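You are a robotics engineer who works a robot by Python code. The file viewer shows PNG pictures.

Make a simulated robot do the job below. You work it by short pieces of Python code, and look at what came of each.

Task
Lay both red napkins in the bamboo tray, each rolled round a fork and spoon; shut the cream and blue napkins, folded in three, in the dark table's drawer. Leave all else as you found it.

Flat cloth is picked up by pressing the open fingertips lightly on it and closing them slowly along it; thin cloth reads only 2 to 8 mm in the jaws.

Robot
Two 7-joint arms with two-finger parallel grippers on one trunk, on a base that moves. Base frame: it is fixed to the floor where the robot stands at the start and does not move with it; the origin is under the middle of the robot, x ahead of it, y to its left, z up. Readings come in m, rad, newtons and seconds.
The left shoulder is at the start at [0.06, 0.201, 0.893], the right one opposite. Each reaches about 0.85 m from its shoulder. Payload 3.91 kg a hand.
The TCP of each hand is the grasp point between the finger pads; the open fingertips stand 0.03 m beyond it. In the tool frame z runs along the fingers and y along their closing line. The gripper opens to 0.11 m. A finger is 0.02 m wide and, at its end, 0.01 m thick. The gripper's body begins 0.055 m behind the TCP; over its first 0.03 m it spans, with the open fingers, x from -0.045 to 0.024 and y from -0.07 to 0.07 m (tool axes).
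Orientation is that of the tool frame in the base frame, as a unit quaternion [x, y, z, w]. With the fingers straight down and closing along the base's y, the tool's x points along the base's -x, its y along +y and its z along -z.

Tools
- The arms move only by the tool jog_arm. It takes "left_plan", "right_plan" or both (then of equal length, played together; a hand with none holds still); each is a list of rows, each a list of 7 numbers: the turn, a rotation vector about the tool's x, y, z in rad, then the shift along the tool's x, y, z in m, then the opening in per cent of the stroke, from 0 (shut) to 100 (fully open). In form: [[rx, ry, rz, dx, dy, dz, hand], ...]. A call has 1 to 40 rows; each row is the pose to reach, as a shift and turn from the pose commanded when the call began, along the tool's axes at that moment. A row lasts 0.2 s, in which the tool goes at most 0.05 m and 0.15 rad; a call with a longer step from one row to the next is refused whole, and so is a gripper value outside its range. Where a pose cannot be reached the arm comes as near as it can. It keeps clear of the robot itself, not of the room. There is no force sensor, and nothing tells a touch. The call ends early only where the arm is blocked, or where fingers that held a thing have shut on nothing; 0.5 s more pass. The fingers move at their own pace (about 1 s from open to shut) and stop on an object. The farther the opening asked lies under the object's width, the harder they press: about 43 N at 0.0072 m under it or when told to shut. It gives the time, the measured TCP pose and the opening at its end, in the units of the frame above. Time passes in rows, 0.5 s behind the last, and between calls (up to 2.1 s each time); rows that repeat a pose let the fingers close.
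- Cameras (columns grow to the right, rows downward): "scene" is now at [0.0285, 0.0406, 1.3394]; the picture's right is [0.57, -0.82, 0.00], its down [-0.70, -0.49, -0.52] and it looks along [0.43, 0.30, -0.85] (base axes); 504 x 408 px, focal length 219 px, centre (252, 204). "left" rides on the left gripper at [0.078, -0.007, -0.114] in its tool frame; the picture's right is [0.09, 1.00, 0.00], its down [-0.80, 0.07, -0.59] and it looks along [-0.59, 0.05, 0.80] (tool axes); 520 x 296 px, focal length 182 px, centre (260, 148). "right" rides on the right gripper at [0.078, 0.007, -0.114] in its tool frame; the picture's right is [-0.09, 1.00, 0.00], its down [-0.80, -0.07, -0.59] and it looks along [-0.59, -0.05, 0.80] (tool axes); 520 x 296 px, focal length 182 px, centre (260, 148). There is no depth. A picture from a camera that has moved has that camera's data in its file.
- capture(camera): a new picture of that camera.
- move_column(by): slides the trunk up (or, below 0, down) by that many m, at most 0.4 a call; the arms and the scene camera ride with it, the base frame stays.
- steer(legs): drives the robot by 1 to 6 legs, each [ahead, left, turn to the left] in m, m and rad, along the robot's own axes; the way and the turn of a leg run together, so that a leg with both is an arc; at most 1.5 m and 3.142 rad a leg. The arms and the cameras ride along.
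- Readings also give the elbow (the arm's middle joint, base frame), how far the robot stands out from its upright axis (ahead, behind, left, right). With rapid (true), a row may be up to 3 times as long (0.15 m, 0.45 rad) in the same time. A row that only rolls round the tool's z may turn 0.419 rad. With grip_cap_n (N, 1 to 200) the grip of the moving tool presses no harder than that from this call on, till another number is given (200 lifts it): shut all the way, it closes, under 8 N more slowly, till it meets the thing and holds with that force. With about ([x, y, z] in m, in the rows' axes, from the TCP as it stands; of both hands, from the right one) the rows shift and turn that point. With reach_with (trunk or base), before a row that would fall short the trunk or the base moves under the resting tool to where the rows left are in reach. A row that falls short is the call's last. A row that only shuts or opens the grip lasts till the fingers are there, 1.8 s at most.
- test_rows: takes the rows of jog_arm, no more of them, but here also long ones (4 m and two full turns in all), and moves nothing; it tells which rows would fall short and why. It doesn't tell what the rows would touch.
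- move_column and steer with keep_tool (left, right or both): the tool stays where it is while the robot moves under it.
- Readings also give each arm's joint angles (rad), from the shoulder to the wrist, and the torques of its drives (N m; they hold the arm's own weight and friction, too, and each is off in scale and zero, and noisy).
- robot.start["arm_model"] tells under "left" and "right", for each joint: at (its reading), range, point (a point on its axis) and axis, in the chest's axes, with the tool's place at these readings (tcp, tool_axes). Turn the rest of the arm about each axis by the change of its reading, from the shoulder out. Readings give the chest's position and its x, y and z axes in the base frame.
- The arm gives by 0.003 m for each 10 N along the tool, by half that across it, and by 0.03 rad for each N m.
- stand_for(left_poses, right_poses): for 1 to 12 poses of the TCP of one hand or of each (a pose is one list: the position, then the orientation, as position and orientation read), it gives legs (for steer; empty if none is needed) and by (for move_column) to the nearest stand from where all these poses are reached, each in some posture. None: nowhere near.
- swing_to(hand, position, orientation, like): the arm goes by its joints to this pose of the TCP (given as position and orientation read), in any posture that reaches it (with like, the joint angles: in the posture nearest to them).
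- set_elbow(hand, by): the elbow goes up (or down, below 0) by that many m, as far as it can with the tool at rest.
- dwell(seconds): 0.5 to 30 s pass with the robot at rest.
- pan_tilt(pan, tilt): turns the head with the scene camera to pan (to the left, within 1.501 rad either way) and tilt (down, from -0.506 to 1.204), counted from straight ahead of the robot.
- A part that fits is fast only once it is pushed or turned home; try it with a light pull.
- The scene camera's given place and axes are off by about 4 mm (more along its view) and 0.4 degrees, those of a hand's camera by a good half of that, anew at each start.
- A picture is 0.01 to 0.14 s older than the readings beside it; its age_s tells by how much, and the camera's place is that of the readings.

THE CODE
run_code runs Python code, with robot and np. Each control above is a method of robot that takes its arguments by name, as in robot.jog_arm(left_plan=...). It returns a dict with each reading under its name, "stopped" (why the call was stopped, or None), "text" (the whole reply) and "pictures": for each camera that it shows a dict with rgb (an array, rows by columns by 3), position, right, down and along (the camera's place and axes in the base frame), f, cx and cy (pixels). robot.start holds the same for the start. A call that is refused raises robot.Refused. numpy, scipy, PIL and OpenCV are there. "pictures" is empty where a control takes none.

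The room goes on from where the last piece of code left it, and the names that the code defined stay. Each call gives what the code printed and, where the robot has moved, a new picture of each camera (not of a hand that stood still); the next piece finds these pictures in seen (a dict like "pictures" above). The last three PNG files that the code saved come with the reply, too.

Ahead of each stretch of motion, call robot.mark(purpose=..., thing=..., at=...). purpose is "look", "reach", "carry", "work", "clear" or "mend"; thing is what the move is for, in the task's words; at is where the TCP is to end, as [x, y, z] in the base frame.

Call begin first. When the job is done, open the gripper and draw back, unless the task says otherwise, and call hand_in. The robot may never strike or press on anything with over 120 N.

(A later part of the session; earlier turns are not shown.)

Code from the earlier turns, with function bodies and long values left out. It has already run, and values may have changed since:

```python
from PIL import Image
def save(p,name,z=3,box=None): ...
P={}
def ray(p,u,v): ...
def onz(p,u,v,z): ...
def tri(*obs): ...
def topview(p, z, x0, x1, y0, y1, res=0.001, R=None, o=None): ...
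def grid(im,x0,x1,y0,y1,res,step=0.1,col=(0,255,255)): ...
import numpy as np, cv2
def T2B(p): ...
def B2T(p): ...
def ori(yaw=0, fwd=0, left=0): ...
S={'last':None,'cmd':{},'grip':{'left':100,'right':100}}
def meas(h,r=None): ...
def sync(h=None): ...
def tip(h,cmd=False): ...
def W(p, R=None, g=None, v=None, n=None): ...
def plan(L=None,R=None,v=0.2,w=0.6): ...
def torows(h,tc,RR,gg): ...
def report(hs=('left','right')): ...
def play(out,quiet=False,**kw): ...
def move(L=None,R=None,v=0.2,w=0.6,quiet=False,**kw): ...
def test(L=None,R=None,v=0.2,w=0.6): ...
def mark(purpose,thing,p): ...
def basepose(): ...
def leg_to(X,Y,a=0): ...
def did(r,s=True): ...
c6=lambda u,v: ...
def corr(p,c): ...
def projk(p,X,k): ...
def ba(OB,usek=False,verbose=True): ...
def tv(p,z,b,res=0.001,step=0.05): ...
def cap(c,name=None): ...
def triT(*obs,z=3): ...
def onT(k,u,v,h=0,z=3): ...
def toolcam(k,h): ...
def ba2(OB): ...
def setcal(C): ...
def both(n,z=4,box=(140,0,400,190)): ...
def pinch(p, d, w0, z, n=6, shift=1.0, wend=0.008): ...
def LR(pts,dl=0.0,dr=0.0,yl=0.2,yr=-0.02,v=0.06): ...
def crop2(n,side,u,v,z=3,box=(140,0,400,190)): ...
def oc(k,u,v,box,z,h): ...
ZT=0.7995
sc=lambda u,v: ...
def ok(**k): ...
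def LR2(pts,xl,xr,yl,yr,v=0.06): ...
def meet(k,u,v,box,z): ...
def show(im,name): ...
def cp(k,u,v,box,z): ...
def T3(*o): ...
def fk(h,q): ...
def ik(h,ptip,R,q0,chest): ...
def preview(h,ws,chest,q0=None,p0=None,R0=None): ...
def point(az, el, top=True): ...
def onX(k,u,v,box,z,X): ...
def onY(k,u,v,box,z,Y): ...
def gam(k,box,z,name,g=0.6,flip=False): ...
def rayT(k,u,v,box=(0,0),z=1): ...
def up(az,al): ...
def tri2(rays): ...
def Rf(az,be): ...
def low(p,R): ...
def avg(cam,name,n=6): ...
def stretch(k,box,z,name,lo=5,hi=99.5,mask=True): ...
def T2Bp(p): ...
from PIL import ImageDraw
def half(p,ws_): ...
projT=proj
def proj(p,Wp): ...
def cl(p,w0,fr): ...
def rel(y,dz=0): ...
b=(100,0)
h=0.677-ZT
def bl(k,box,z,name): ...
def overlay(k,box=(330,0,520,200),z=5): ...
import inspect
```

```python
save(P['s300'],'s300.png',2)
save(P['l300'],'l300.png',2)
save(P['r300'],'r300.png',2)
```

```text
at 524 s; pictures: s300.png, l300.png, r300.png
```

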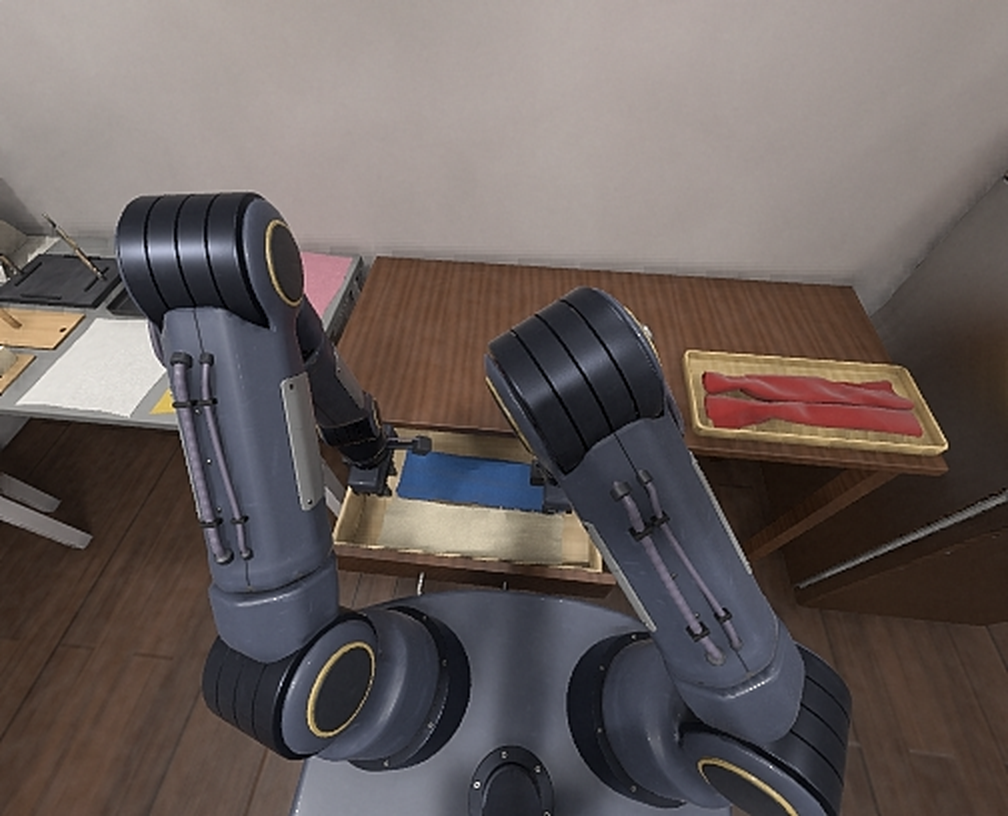

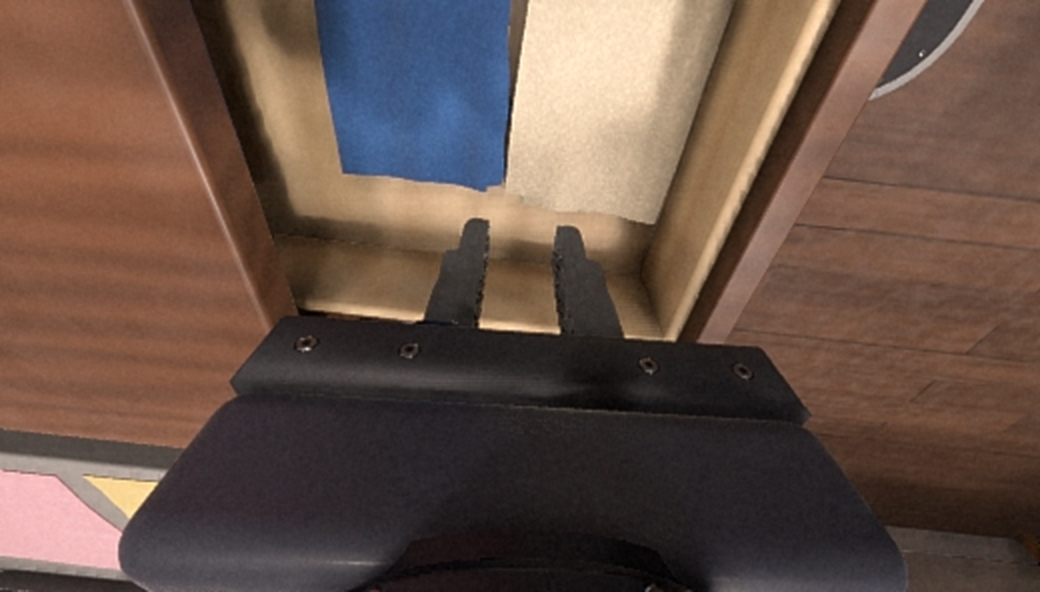

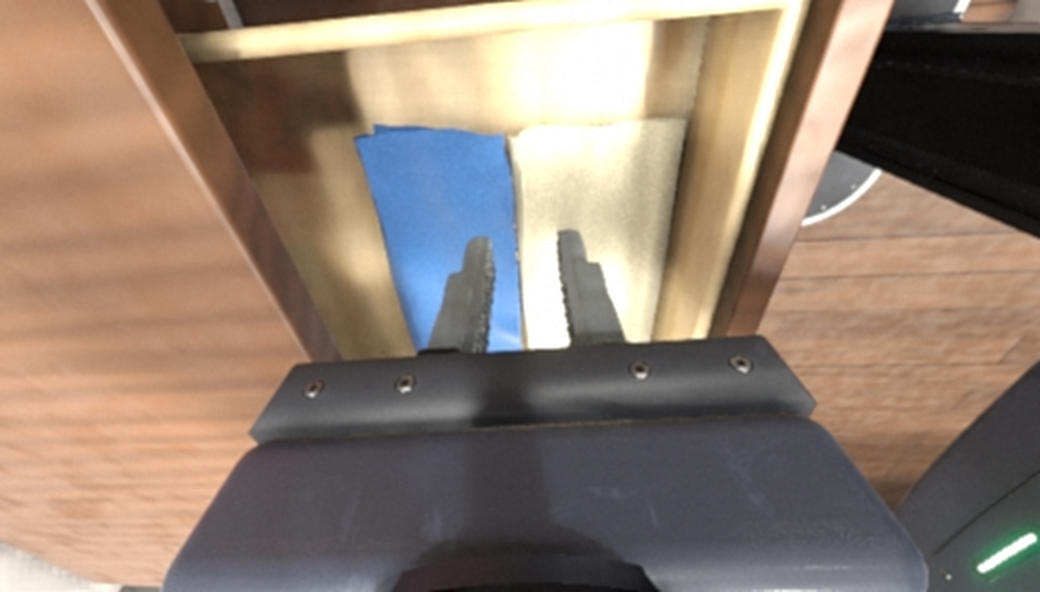

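```python
bar=np.array([-0.311,0.28,0.7065])
def tipat(barp,tilt,d=0.015):
    t=np.radians(tilt)
    return np.array(barp)+d*np.array([np.sin(t),0,-np.cos(t)])
ws=[]
for s,tl in [(0,20),(0.05,26),(0.1,33),(0.15,40),(0.2,48),(0.25,55),(0.30,58)]:
    ws.append((tipat(bar+[s,0,0],tl),ori(90,tl)))
try:
    print(preview('left',[((-0.138,0.28,0.81),ori(90,20))]+[((-0.33,0.28,0.79),ori(90,20))]+ws,(-0.67,0.168,1.077)))
except Exception as e:
    print('err',e)
```

```text
left [-0.138  0.28   0.81 ] q [-0.6   1.01 -0.58  1.8   0.33  0.18  1.52] err 0.0 elb [-0.37  0.28  1.3 ] wrist [-0.22  0.28  1.03]
left [-0.33  0.28  0.79] q [-0.68  0.95 -0.4   2.42  0.37 -0.39  1.62] err 0.0 elb [-0.4   0.27  1.32] wrist [-0.41  0.28  1.01]
left [-0.306  0.28   0.692] q [-0.47  1.28 -0.31  2.21  0.28 -0.56  1.66] err 0.0 elb [-0.32  0.26  1.22] wrist [-0.39  0.28  0.91]
left [-0.254  0.28   0.693] q [-0.45  1.29 -0.34  2.12  0.27 -0.58  1.65] err 0.0 elb [-0.32  0.27  1.21] wrist [-0.36  0.28  0.9 ]
left [-0.203  0.28   0.694] q [-0.44  1.33 -0.37  2.01  0.26 -0.63  1.65] err 0.0 elb [-0.31  0.27  1.2 ] wrist [-0.33  0.28  0.89]
left [-0.151  0.28   0.695] q [-0.42  1.37 -0.39  1.9   0.25 -0.68  1.64] err 0.0 elb [-0.31  0.27  1.19] wrist [-0.3   0.28  0.87]
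left [-0.1    0.28   0.696] q [-0.39  1.44 -0.41  1.76  0.26 -0.75  1.64] err 0.0 elb [-0.3   0.26  1.16] wrist [-0.27  0.28  0.85]
left [-0.049  0.28   0.698] q [-0.36  1.5  -0.43  1.6   0.26 -0.79  1.64] err 0.0 elb [-0.3   0.27  1.14] wrist [-0.24  0.28  0.83]
left [0.002 0.28  0.699] q [-0.32  1.55 -0.45  1.42  0.27 -0.71  1.62] err 0.0 elb [-0.29  0.27  1.12] wrist [-0.2   0.28  0.82]
[-0.3201  1.5504 -0.4492  1.4182  0.2674 -0.7104  1.6155]
at 524 s; pictures: none, as the robot has not moved
```

```python
mark('reach',"dark table's drawer handle",(-0.305,0.424,0.82))
lg=leg_to(-0.670,0.162,0)
print(lg)
did(robot.steer(legs=[lg]))
report(); print(basepose())
both('301')
save(P['s301'],'s301.png',2)
save(P['l301'],'l301.png',2)
save(P['r301'],'r301.png',2)
```

```text
[-0.1665, 0.0007, 0.005]
left tip [-0.3059  0.4267  0.7886] err mm [0. 0. 0.] deg [0. 0. 0.] w 0.0284 q [-0.22, 0.744, -0.546, 2.178, 0.154, 0.178, 1.232] tq [-4.75, -9.81, -0.09, -0.73, -0.06, -0.23, 0.05] elb [-0.39  0.41  1.33]
right tip [-0.3047  0.127   0.7898] err mm [0. 0. 0.] deg [0. 0. 0.] w 0.0283 q [-1.009, 1.108, -0.696, 2.051, 0.843, 0.394, -1.812] tq [-3.75, -11.18, -1.27, -2.86, -0.08, -0.07, 0.18] elb [-0.45  0.16  1.31]
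t 525.5 stopped None chest [-0.67   0.169  1.077]
[-0.67    0.1676  0.001 ]
at 526 s; pictures: scene, right, left, s301.png, l301.png, r301.png
```

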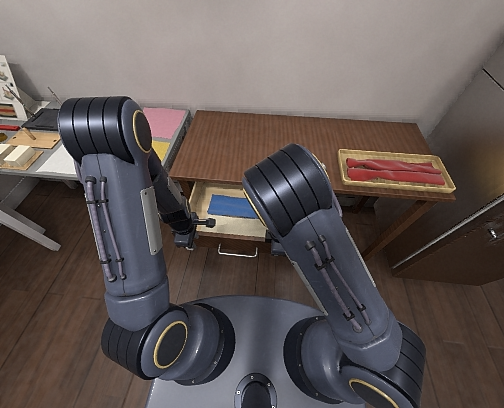

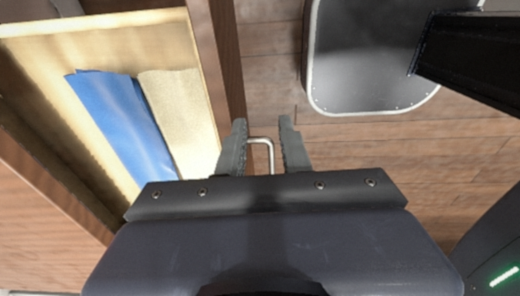

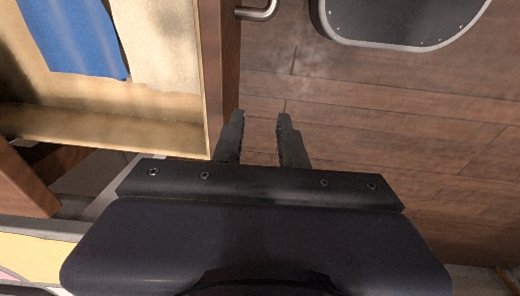

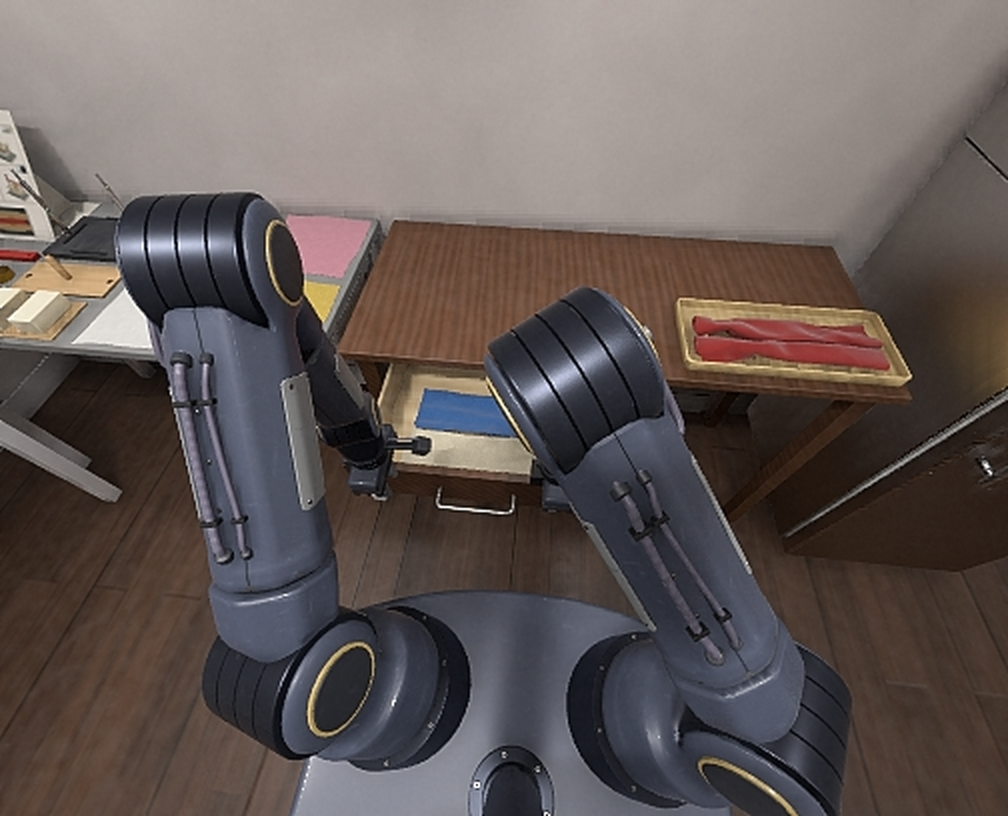

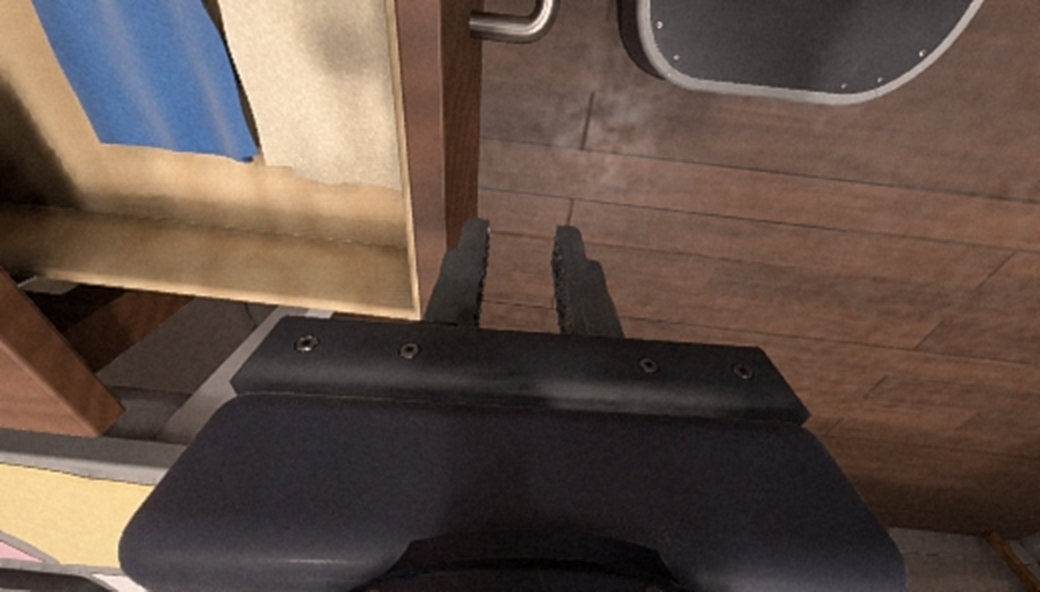

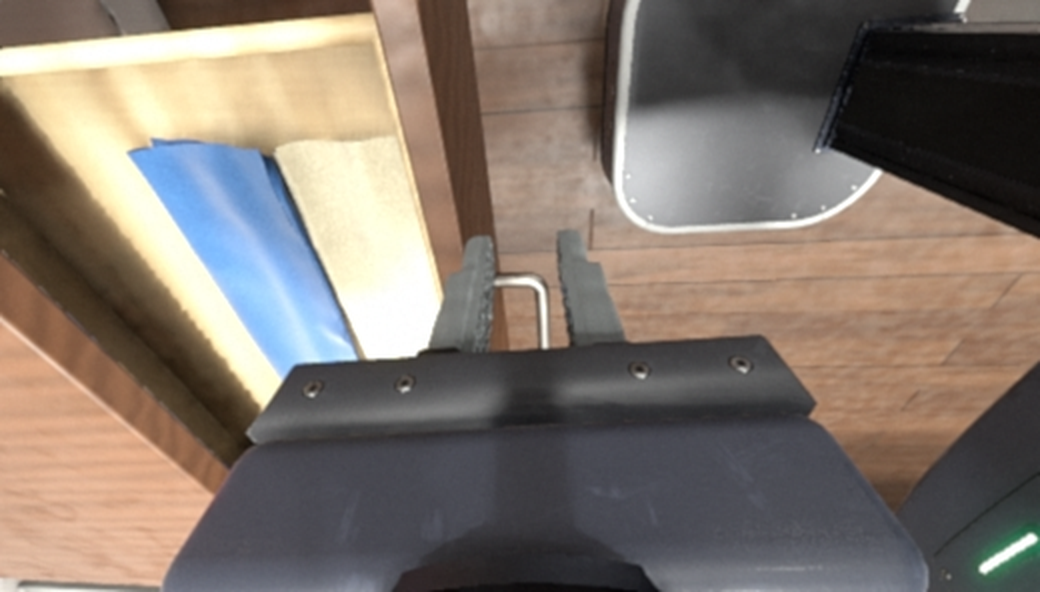

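```python
print('bar from right', oc('r301',544,330,(0,0),2,0.7065), oc('r301',541,285,(0,0),2,0.7065))
print('bar from left', oc('l301',548,5,(0,0),2,0.7065), oc('l301',500,28,(0,0),2,0.7065))
print('bar from scene', oc('s301',440,506,(0,0),2,0.7065), oc('s301',512,512,(0,0),2,0.7065))
gam('r301',(50,50,230,200),6,'a.png',1.3)
gam('l301',(0,0,220,120),5,'b.png',0.8)
gam('s301',(180,175,290,265),9,'c.png',0.8)
```

```text
bar from right [-0.3386 -0.461   1.506 ] [-0.3393 -0.3469  1.506 ]
bar from left [-0.3062  0.3738  1.506 ] [-0.3639  0.346   1.506 ]
bar from scene [-0.6218  0.1853  1.506 ] [-0.6218  0.1824  1.506 ]
at 526 s; pictures: a.png, b.png, c.png
```

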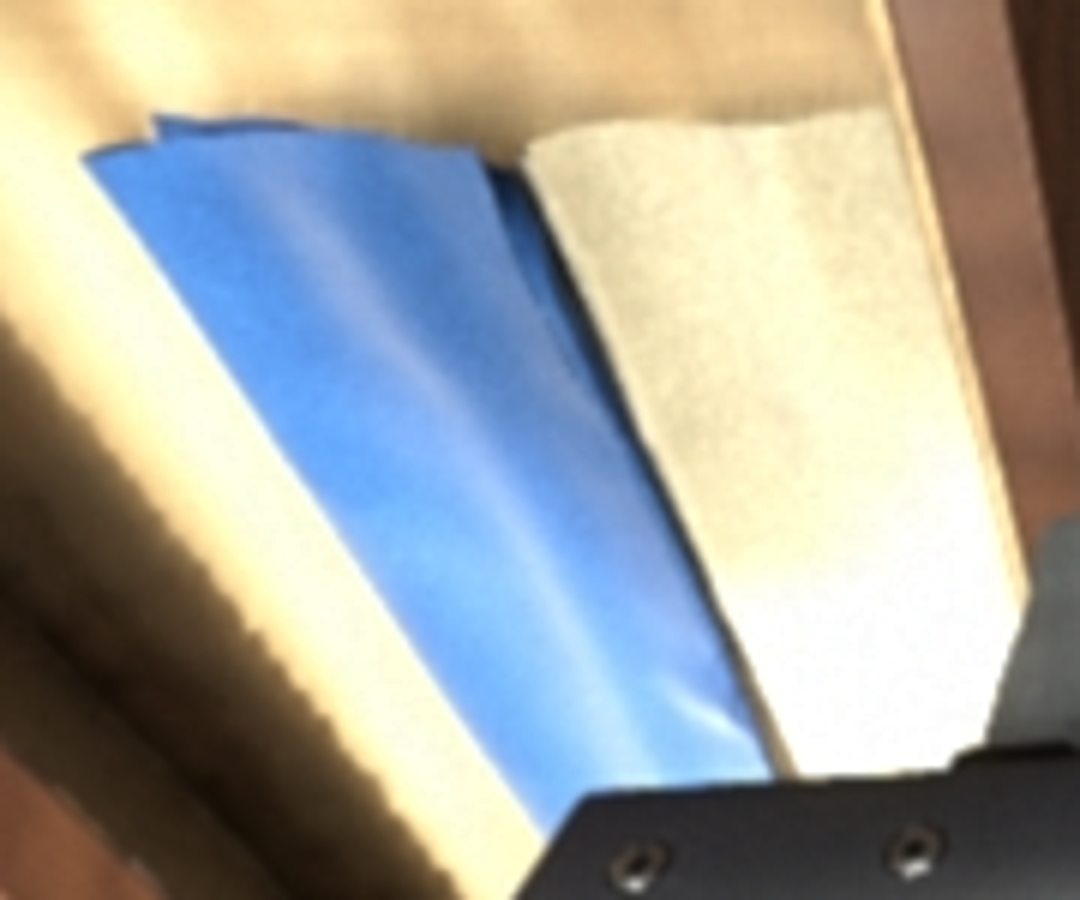

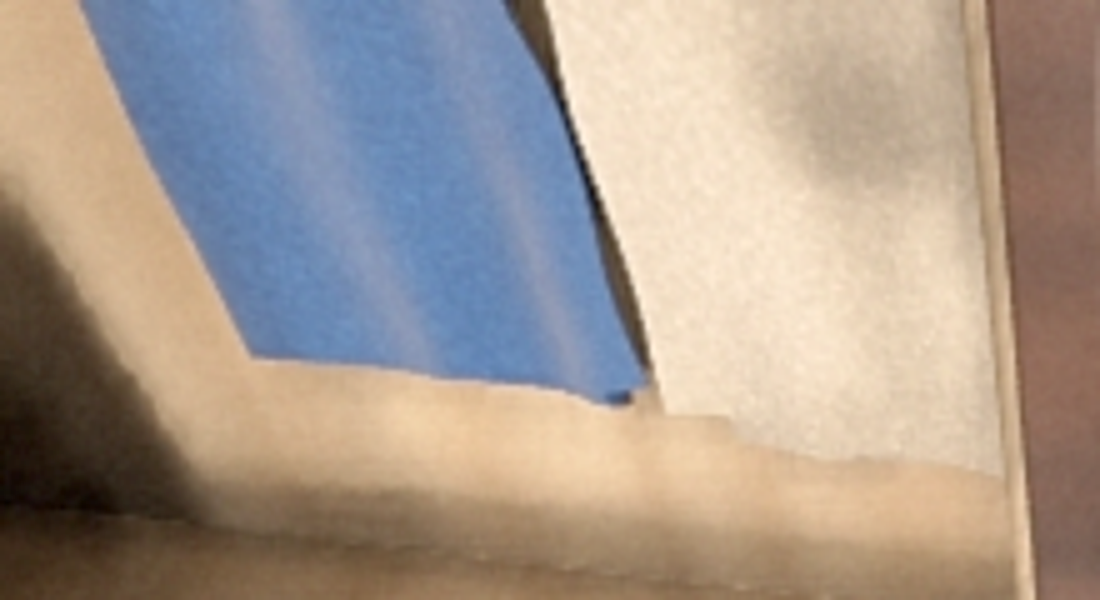

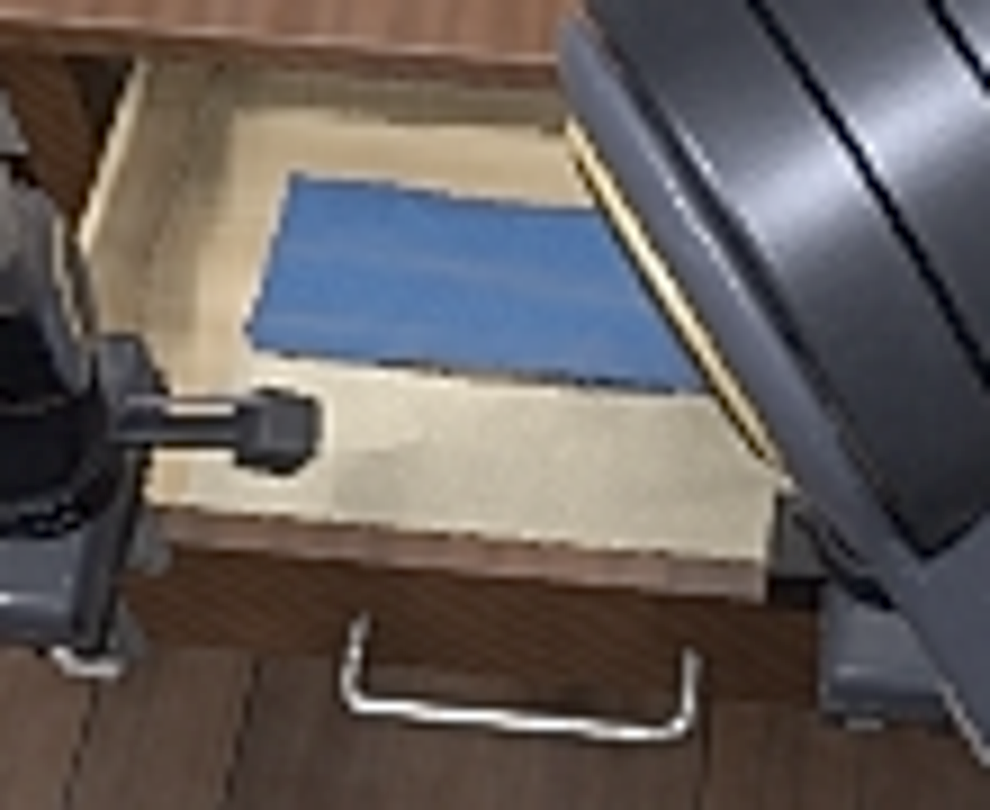

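```python
hb=0.7065-0.7995
print('bar from right', oc('r301',544,330,(0,0),2,hb), oc('r301',541,285,(0,0),2,hb))
print('bar from left', oc('l301',548,5,(0,0),2,hb), oc('l301',500,28,(0,0),2,hb))
print('bar from scene', oc('s301',440,506,(0,0),2,hb), oc('s301',512,512,(0,0),2,hb))
hf=0.678-0.7995
for n,(u,v) in dict(far=(85,158),far2=(155,115),nearTop=(478,152),nearLow=(525,172),farMid=(545,835),nearMid=(775,778),creamFar=(527,150),creamMid=(795,778)).items():
    print(n,oc('r301',u,v,(50,50),6,hf))
for n,(u,v) in dict(far=(253,355),near=(643,385),farMid=(80,0),nearMid=(503,0)).items():
    print('L',n,oc('l301',u,v,(0,0),5,hf))
```

```text
bar from right [-0.3083  0.248   0.7065] [-0.308   0.2027  0.7065]
bar from left [-0.3068  0.3402  0.7065] [-0.2839  0.3513  0.7065]
bar from scene [-0.3069  0.3428  0.7065] [-0.3055  0.2009  0.7065]
far [-0.0184  0.0937  0.678 ]
far2 [-0.0428  0.0858  0.678 ]
nearTop [-0.1161  0.0991  0.678 ]
nearLow [-0.1252  0.1043  0.678 ]
farMid [-0.0159  0.3333  0.678 ]
nearMid [-0.114   0.3065  0.678 ]
creamFar [-0.1281  0.0995  0.678 ]
creamMid [-0.1212  0.3067  0.678 ]
L far [-0.002   0.4408  0.678 ]
L near [-0.1136  0.4377  0.678 ]
L farMid [-0.0089  0.3618  0.678 ]
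L nearMid [-0.1107  0.3533  0.678 ]
at 526 s; pictures: none, as the robot has not moved
```

```python
bar=np.array([-0.3075,0.274,0.7065])
print('table edge check',oc('s301',400,361,(0,0),2,0.0),oc('s301',800,393,(0,0),2,0.0))
R20=ori(90,20)
Lw=[W((-0.332,0.33,0.787),ori(90,14)),W(tipat(bar,20,-0.045),R20),W(tipat(bar,20,0.016),R20,v=0.10)]
Rw=[W((-0.30,0.04,0.825),ori(90,3)),W((-0.29,-0.04,0.86),ori(90,3)),W((-0.29,-0.06,0.865),ori(90,3))]
print(ok(L=Lw,R=Rw))
```

```text
table edge check [-0.0232  0.4715  0.7995] [-0.0302 -0.3679  0.7995]
10 rows: every row is in reach
True
at 526 s; pictures: scene
```

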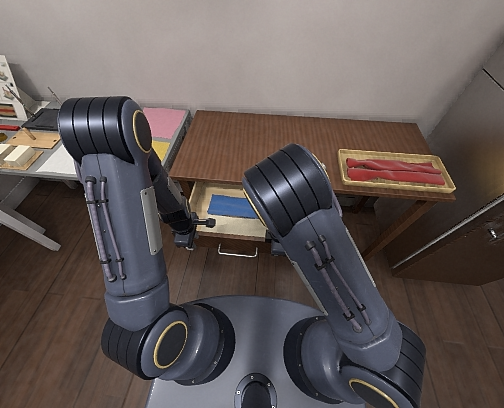

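```python
mark('reach',"dark table's drawer handle",tipat(bar,20,-0.014))
move(L=Lw,R=Rw,v=0.2)
both('302')
save(P['l302'],'l302.png',2)
gam('s302',(170,170,310,290),7,'c.png',0.8)
```

```text
left tip [-0.3015  0.2731  0.692 ] err mm [ 0.5 -1.   0.5] deg [ 0.2 -0.   0.1] w 0.0284 q [-0.426, 1.264, -0.248, 2.196, 0.394, -0.562, 1.522] tq [-5.42, -12.32, 0.25, 1.22, 0.0, -0.42, 0.03] elb [-0.32  0.28  1.22]
right tip [-0.2899 -0.0612  0.8647] err mm [ 0.1 -1.3 -0.3] deg [0.2 0.  0. ] w 0.0283 q [-0.737, 0.728, -1.007, 2.152, 0.55, 0.508, -2.159] tq [-3.82, -7.07, -1.03, -4.31, -0.13, 0.01, 0.17] elb [-0.45  0.02  1.37]
t 528.5 stopped None chest [-0.67   0.168  1.077]
at 529 s; pictures: scene, right, left, l302.png, c.png
```

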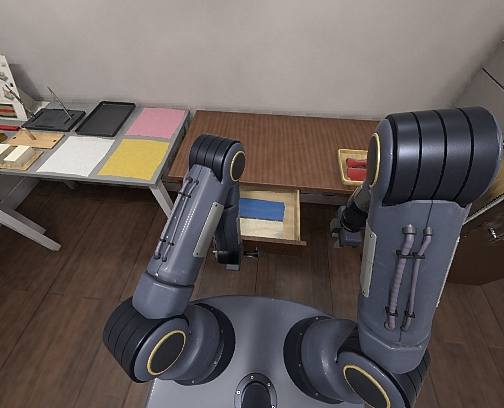

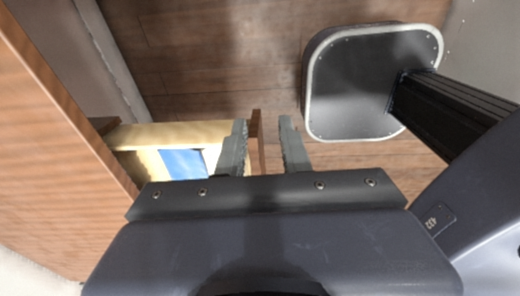

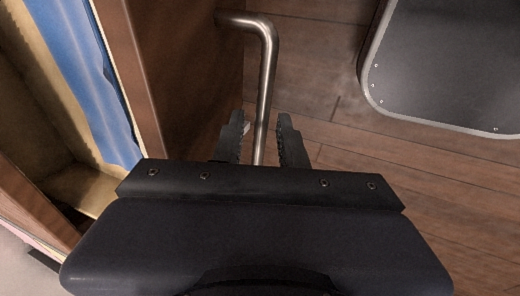

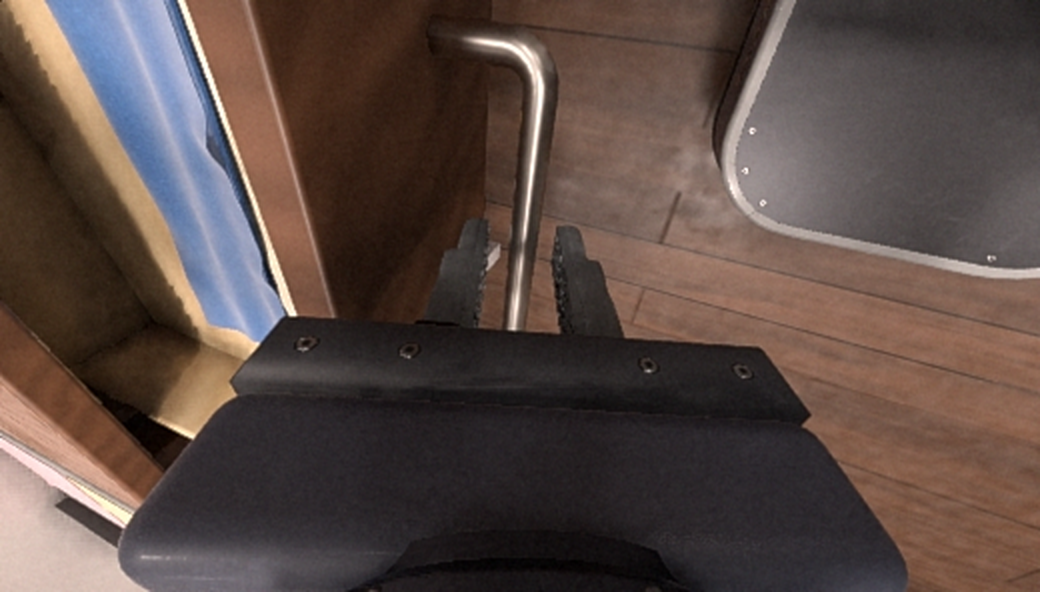

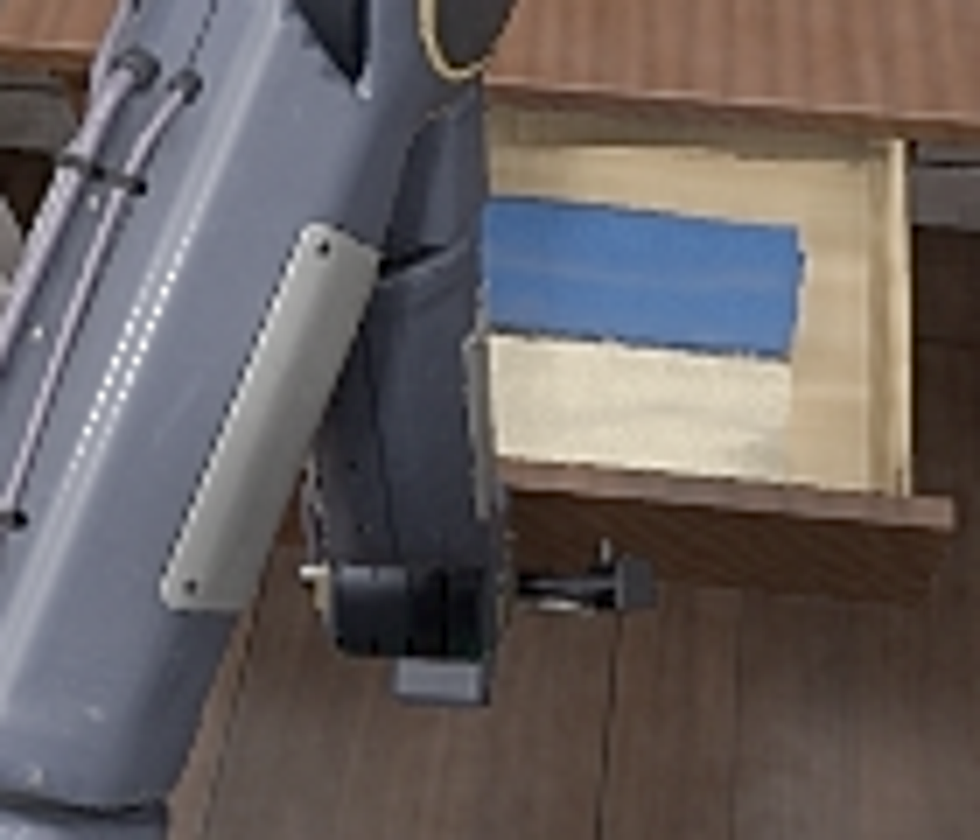

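```python
prof=[(0.05,26),(0.1,33),(0.15,40),(0.2,48),(0.25,55),(0.28,58)]
Lw=[W(tipat(bar+[s,0,0],tl,0.016),ori(90,tl)) for s,tl in prof]+[W(tipat(bar+[0.304,0,0],58,0.016),ori(90,58),v=0.04)]
print(ok(L=Lw))
mark('work',"dark table's drawer",tipat(bar+[0.30,0,0],58,-0.014))
move(L=[W(None,g=0.0)],grip_cap_n=25)
```

```text
14 rows: every row is in reach
True
left tip [-0.3014  0.2733  0.6925] err mm [ 0.7 -0.8  1. ] deg [0.2 0.2 0.1] w 0.0119 q [-0.426, 1.26, -0.25, 2.194, 0.396, -0.555, 1.518] tq [-4.82, -12.25, 0.44, 0.61, -0.12, -0.53, 0.08] elb [-0.32  0.28  1.22]
t 529.7 stopped None chest [-0.67   0.168  1.077]
at 530 s; pictures: scene, left
```

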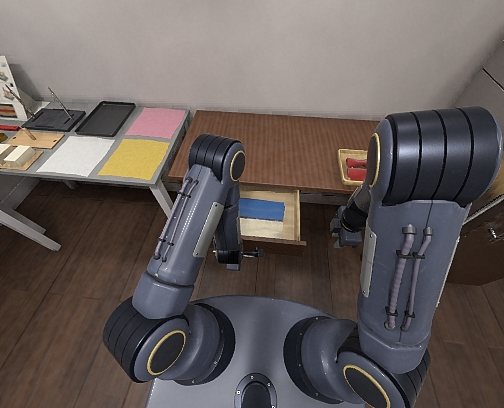

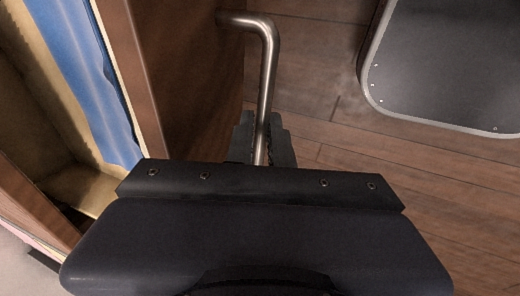

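```python
move(L=Lw,v=0.12)
both('303')
save(P['l303'],'l303.png',2)
save(P['r303'],'r303.png',2)
save(P['s303'],'s303.png',2)
```

```text
left tip [0.0058 0.2704 0.6958] err mm [-4.1 -3.5 -1.8] deg [-0.   0.9 -0.2] w 0.0119 q [-0.278, 1.532, -0.363, 1.391, 0.297, -0.693, 1.492] tq [-5.02, -23.6, -3.58, -6.79, 0.4, -3.36, 0.09] elb [-0.29  0.29  1.12]
t 534.1 stopped None chest [-0.67   0.167  1.078]
at 534 s; pictures: scene, left, l303.png, r303.png, s303.png
```

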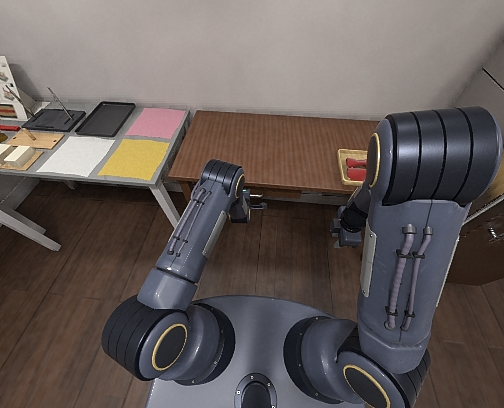

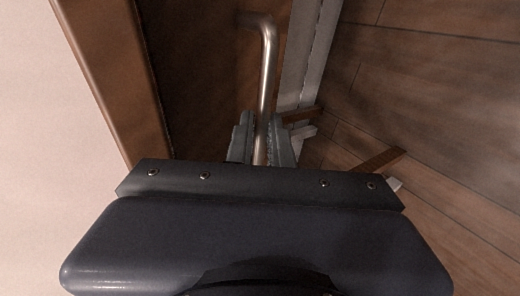

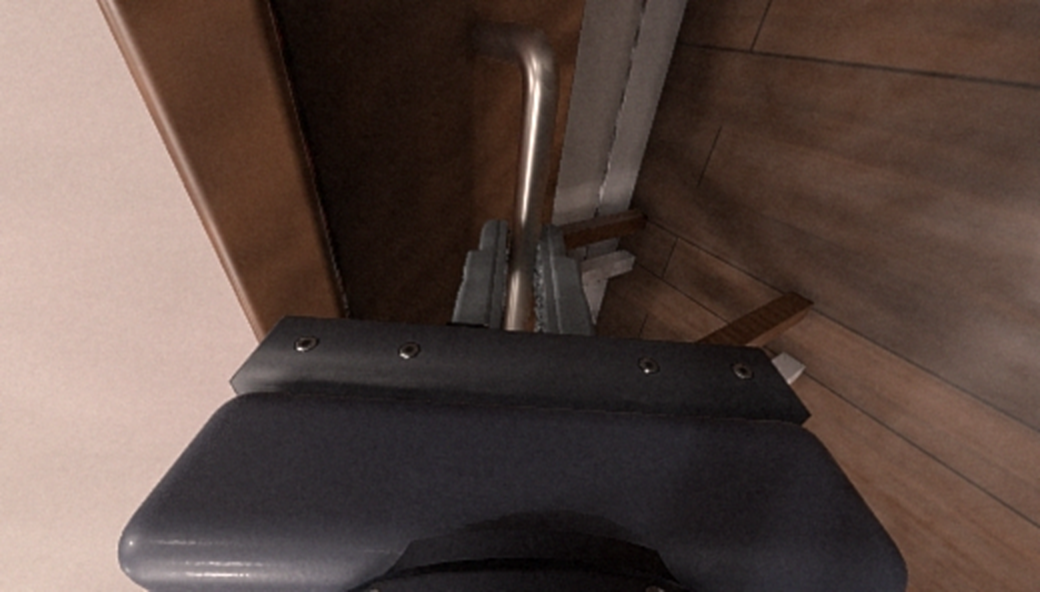

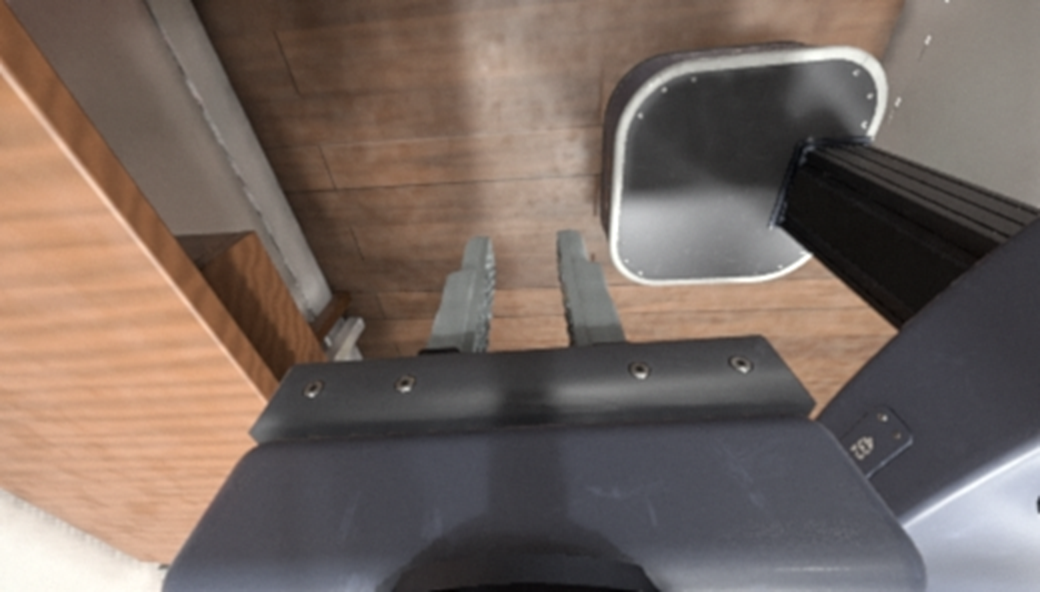

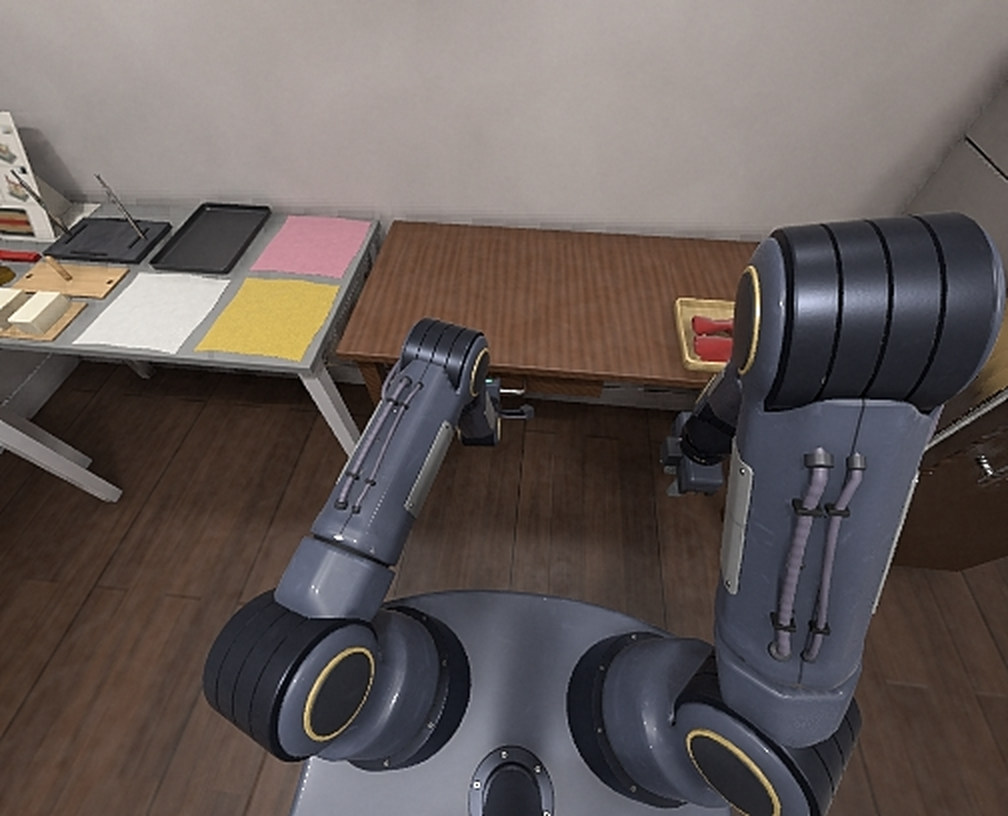

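```python
print('bar', oc('l303',535,150,(0,0),2,hb), oc('l303',520,300,(0,0),2,hb))
print('table lower edge', oc('l303',270,0,(0,0),2,0.772-0.7995), oc('l303',346,310,(0,0),2,0.772-0.7995))
print('table upper edge', oc('l303',100,0,(0,0),2,0), oc('l303',256,335,(0,0),2,0))
import inspect
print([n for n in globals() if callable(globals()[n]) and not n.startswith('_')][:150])
for k,p in P.items():
    if k[0] in 'lr':
        a=np.array(p['along']); pos=np.array(p['position'])
        if pos[2]<0.83: print(k,np.round(pos,3),np.round(a,2))
```

```text
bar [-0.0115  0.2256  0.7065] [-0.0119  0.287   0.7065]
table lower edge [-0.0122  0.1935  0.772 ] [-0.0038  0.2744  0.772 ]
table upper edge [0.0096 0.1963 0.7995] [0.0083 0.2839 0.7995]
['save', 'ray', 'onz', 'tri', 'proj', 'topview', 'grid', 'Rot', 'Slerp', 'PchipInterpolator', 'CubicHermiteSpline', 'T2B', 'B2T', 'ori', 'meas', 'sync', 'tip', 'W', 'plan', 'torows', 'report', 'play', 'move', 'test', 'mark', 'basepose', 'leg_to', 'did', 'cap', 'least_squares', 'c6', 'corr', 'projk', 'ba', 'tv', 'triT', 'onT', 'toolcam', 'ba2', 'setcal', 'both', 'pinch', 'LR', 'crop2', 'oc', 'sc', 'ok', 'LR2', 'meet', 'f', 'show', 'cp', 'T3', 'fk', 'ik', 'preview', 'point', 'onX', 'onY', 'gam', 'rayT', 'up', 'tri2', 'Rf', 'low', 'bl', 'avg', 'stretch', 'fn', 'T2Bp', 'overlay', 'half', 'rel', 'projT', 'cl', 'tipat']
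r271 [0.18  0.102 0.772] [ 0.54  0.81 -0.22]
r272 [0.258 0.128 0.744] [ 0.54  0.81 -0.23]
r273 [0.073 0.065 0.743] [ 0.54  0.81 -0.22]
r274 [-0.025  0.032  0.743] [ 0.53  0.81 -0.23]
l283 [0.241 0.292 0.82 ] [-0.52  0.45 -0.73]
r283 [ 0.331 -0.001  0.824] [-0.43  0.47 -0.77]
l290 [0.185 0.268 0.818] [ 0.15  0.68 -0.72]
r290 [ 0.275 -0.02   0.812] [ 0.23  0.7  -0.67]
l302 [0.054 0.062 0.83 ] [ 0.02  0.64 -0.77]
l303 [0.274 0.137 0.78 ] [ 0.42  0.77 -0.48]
at 534 s; pictures: none, as the robot has not moved
```

```python
gam('r272',(0,0,520,296),2,'a.png',0.6)
gam('l303',(0,0,520,296),2,'b.png',0.6)
gam('r271',(0,0,520,296),2,'c.png',0.6)
```

```text
at 534 s; pictures: a.png, b.png, c.png
```

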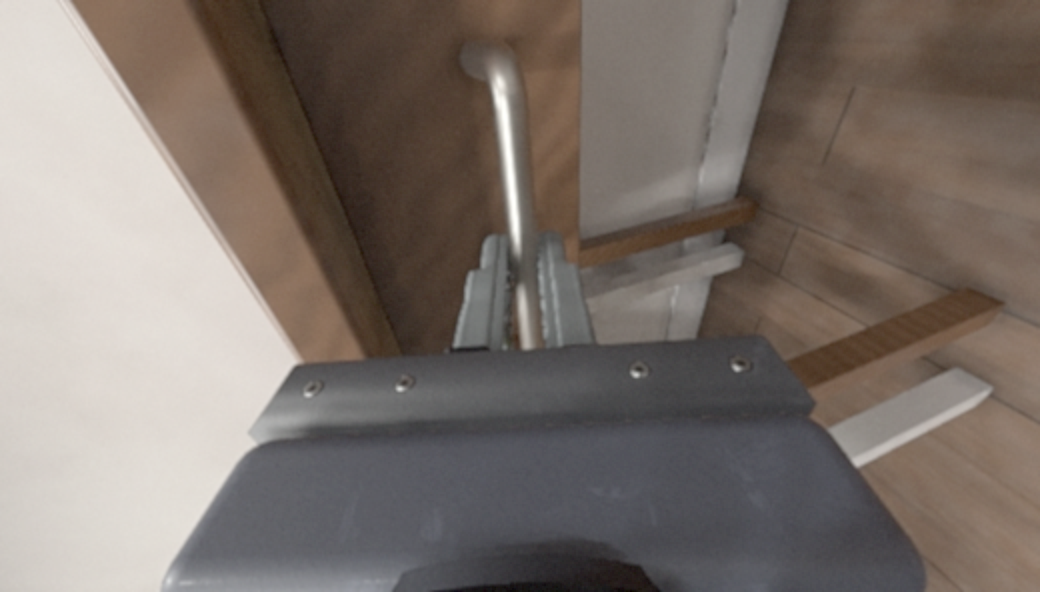

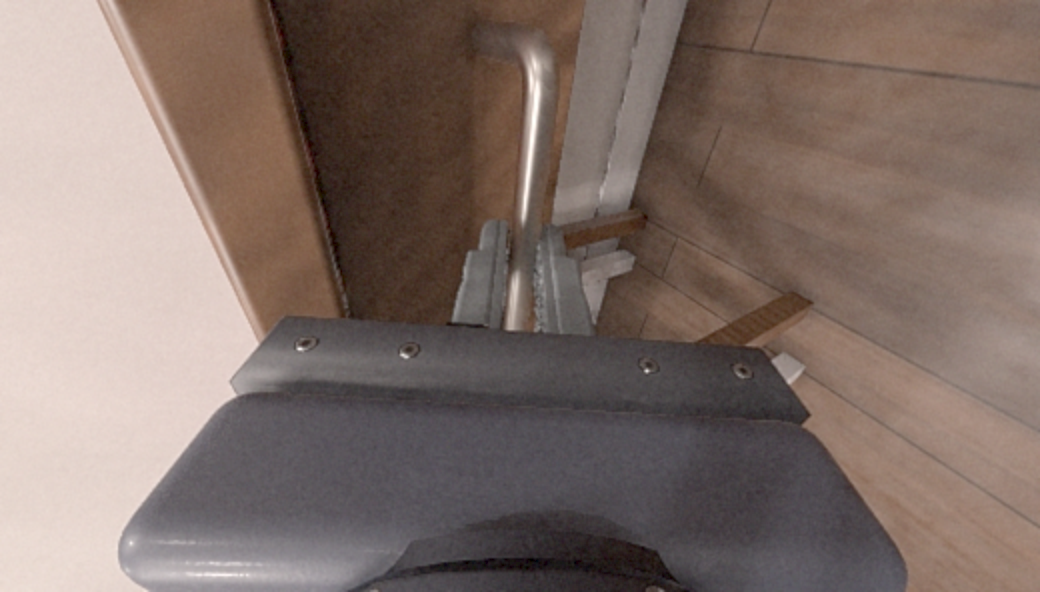

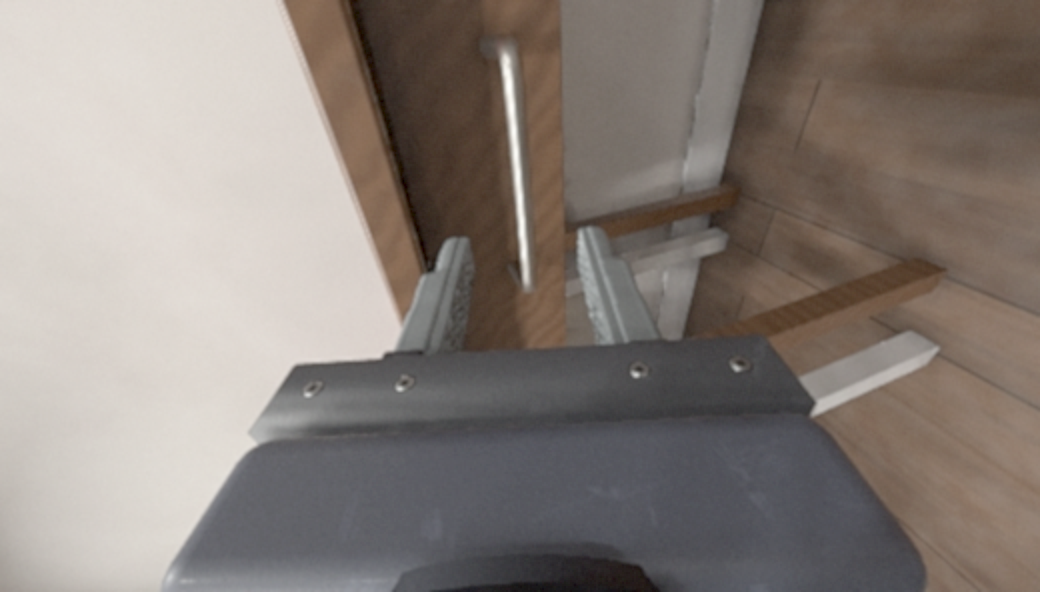

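```python
print('before: bar',oc('r272',515,160,(0,0),2,hb),oc('r272',527,320,(0,0),2,hb))
print('before: panel bottom edge on X=.026',onX('r272',581,20,(0,0),2,0.026),onX('r272',580,220,(0,0),2,0.026))
zb=onX('r272',581,20,(0,0),2,0.026)[2]
print('now: panel bottom',oc('l303',583,10,(0,0),2,zb-0.7995),oc('l303',553,215,(0,0),2,zb-0.7995))
print('before: table top edge on X=-0.011',onX('r272',62,0,(0,0),2,-0.011),onX('r272',300,360,(0,0),2,-0.011),'lower',onX('r272',197,0,(0,0),2,-0.011),onX('r272',368,355,(0,0),2,-0.011))
print('now: table top edge on X=-0.011',onX('l303',100,0,(0,0),2,-0.011),onX('l303',256,335,(0,0),2,-0.011),'lower',onX('l303',266,0,(0,0),2,-0.011),onX('l303',343,312,(0,0),2,-0.011))
print('post foot before',onX('r272',478,60,(0,0),2,0.026),'now',onX('l303',478,40,(0,0),2,0.026))
print('bar end before',oc('r272',503,65,(0,0),2,hb),'now',oc('l303',537,52,(0,0),2,hb))
```

```text
before: bar [-0.0159  0.2237  0.7065] [-0.0109  0.2945  0.7065]
before: panel bottom edge on X=.026 [0.026 0.19  0.661] [0.026 0.272 0.661]
now: panel bottom [0.0283 0.1864 0.661 ] [0.0283 0.2729 0.661 ]
before: table top edge on X=-0.011 [-0.011  0.177  0.796] [-0.011  0.28   0.795] lower [-0.011  0.179  0.773] [-0.011  0.287  0.773]
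now: table top edge on X=-0.011 [-0.011  0.196  0.796] [-0.011  0.269  0.796] lower [-0.011  0.194  0.773] [-0.011  0.269  0.773]
post foot before [0.026 0.198 0.703] now [0.026 0.199 0.708]
bar end before [-0.0134  0.198   0.7065] now [-0.0076  0.1992  0.7065]
at 534 s; pictures: none, as the robot has not moved
```

```python
R58=ori(90,58)
mark('clear',"dark table's drawer handle",(-0.16,0.28,0.82))
S['grip']['left']=0.0119/0.11*100
t0=np.array([0.0058,0.2725,0.6968])
d=np.array([np.sin(np.radians(58)),0,-np.cos(np.radians(58))])
Lw=[W(t0,R58,g=0.030,n=3),W(t0-0.05*d,R58,g=0.030,v=0.12),W(t0-0.17*d+[0,0.01,0.015],ori(90,50),g=0.06)]
print(ok(L=Lw))
```

```text
10 rows: every row is in reach
True
at 534 s; pictures: scene
```

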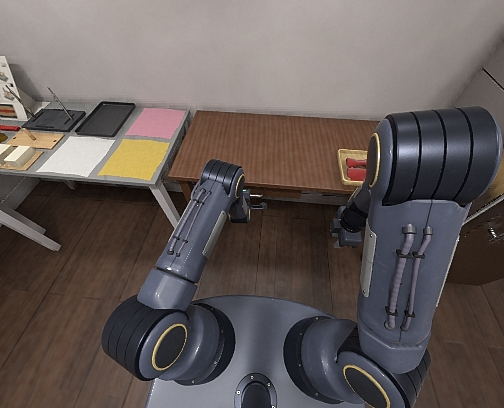

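```python
r=move(L=[W(t0,R58,g=0.030,n=2)])
print(S['grip'])
```

```text
left tip [0.0068 0.2719 0.6973] err mm [ 1.  -0.6  0.5] deg [ 0.1  0.  -0.2] w 0.0299 q [-0.276, 1.536, -0.365, 1.395, 0.293, -0.716, 1.494] tq [-7.35, -16.4, -0.35, -2.11, -0.04, -1.21, 0.07] elb [-0.29  0.29  1.12]
t 535.1 stopped None chest [-0.669  0.168  1.078]
{'left': 27.27272727272727, 'right': 27.27272727272727}
at 535 s; pictures: scene, left
```

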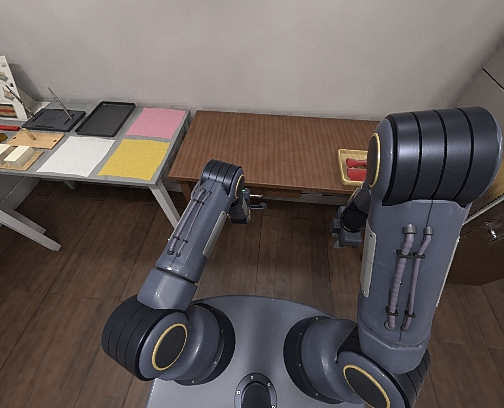

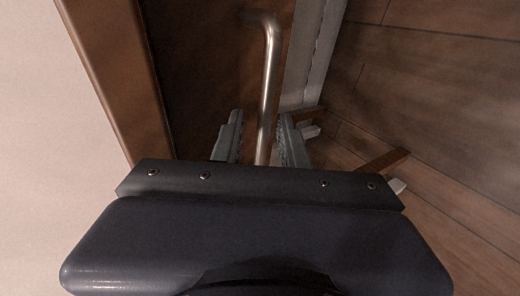

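```python
move(L=[W(t0-0.05*d,R58,g=0.030,v=0.12),W(t0-0.17*d+[0,0.01,0.015],ori(90,50),g=0.08)],v=0.2)
both('304')
gam('l304',(0,0,520,296),2,'a.png',0.7)
gam('s301',(325,135,470,205),8,'b.png',0.9)
save(P['s304'],'s304.png',2)
```

```text
left tip [-0.138   0.2814  0.8027] err mm [ 0.2 -1.   0.7] deg [-0.  -0.3 -0.1] w 0.0796 q [-0.454, 1.107, -0.346, 2.086, 0.314, -0.819, 1.51] tq [-5.35, -12.28, -0.11, -0.86, -0.01, -0.91, 0.04] elb [-0.34  0.3   1.26]
t 537.0 stopped None chest [-0.67   0.168  1.077]
at 537 s; pictures: scene, left, a.png, b.png, s304.png
```

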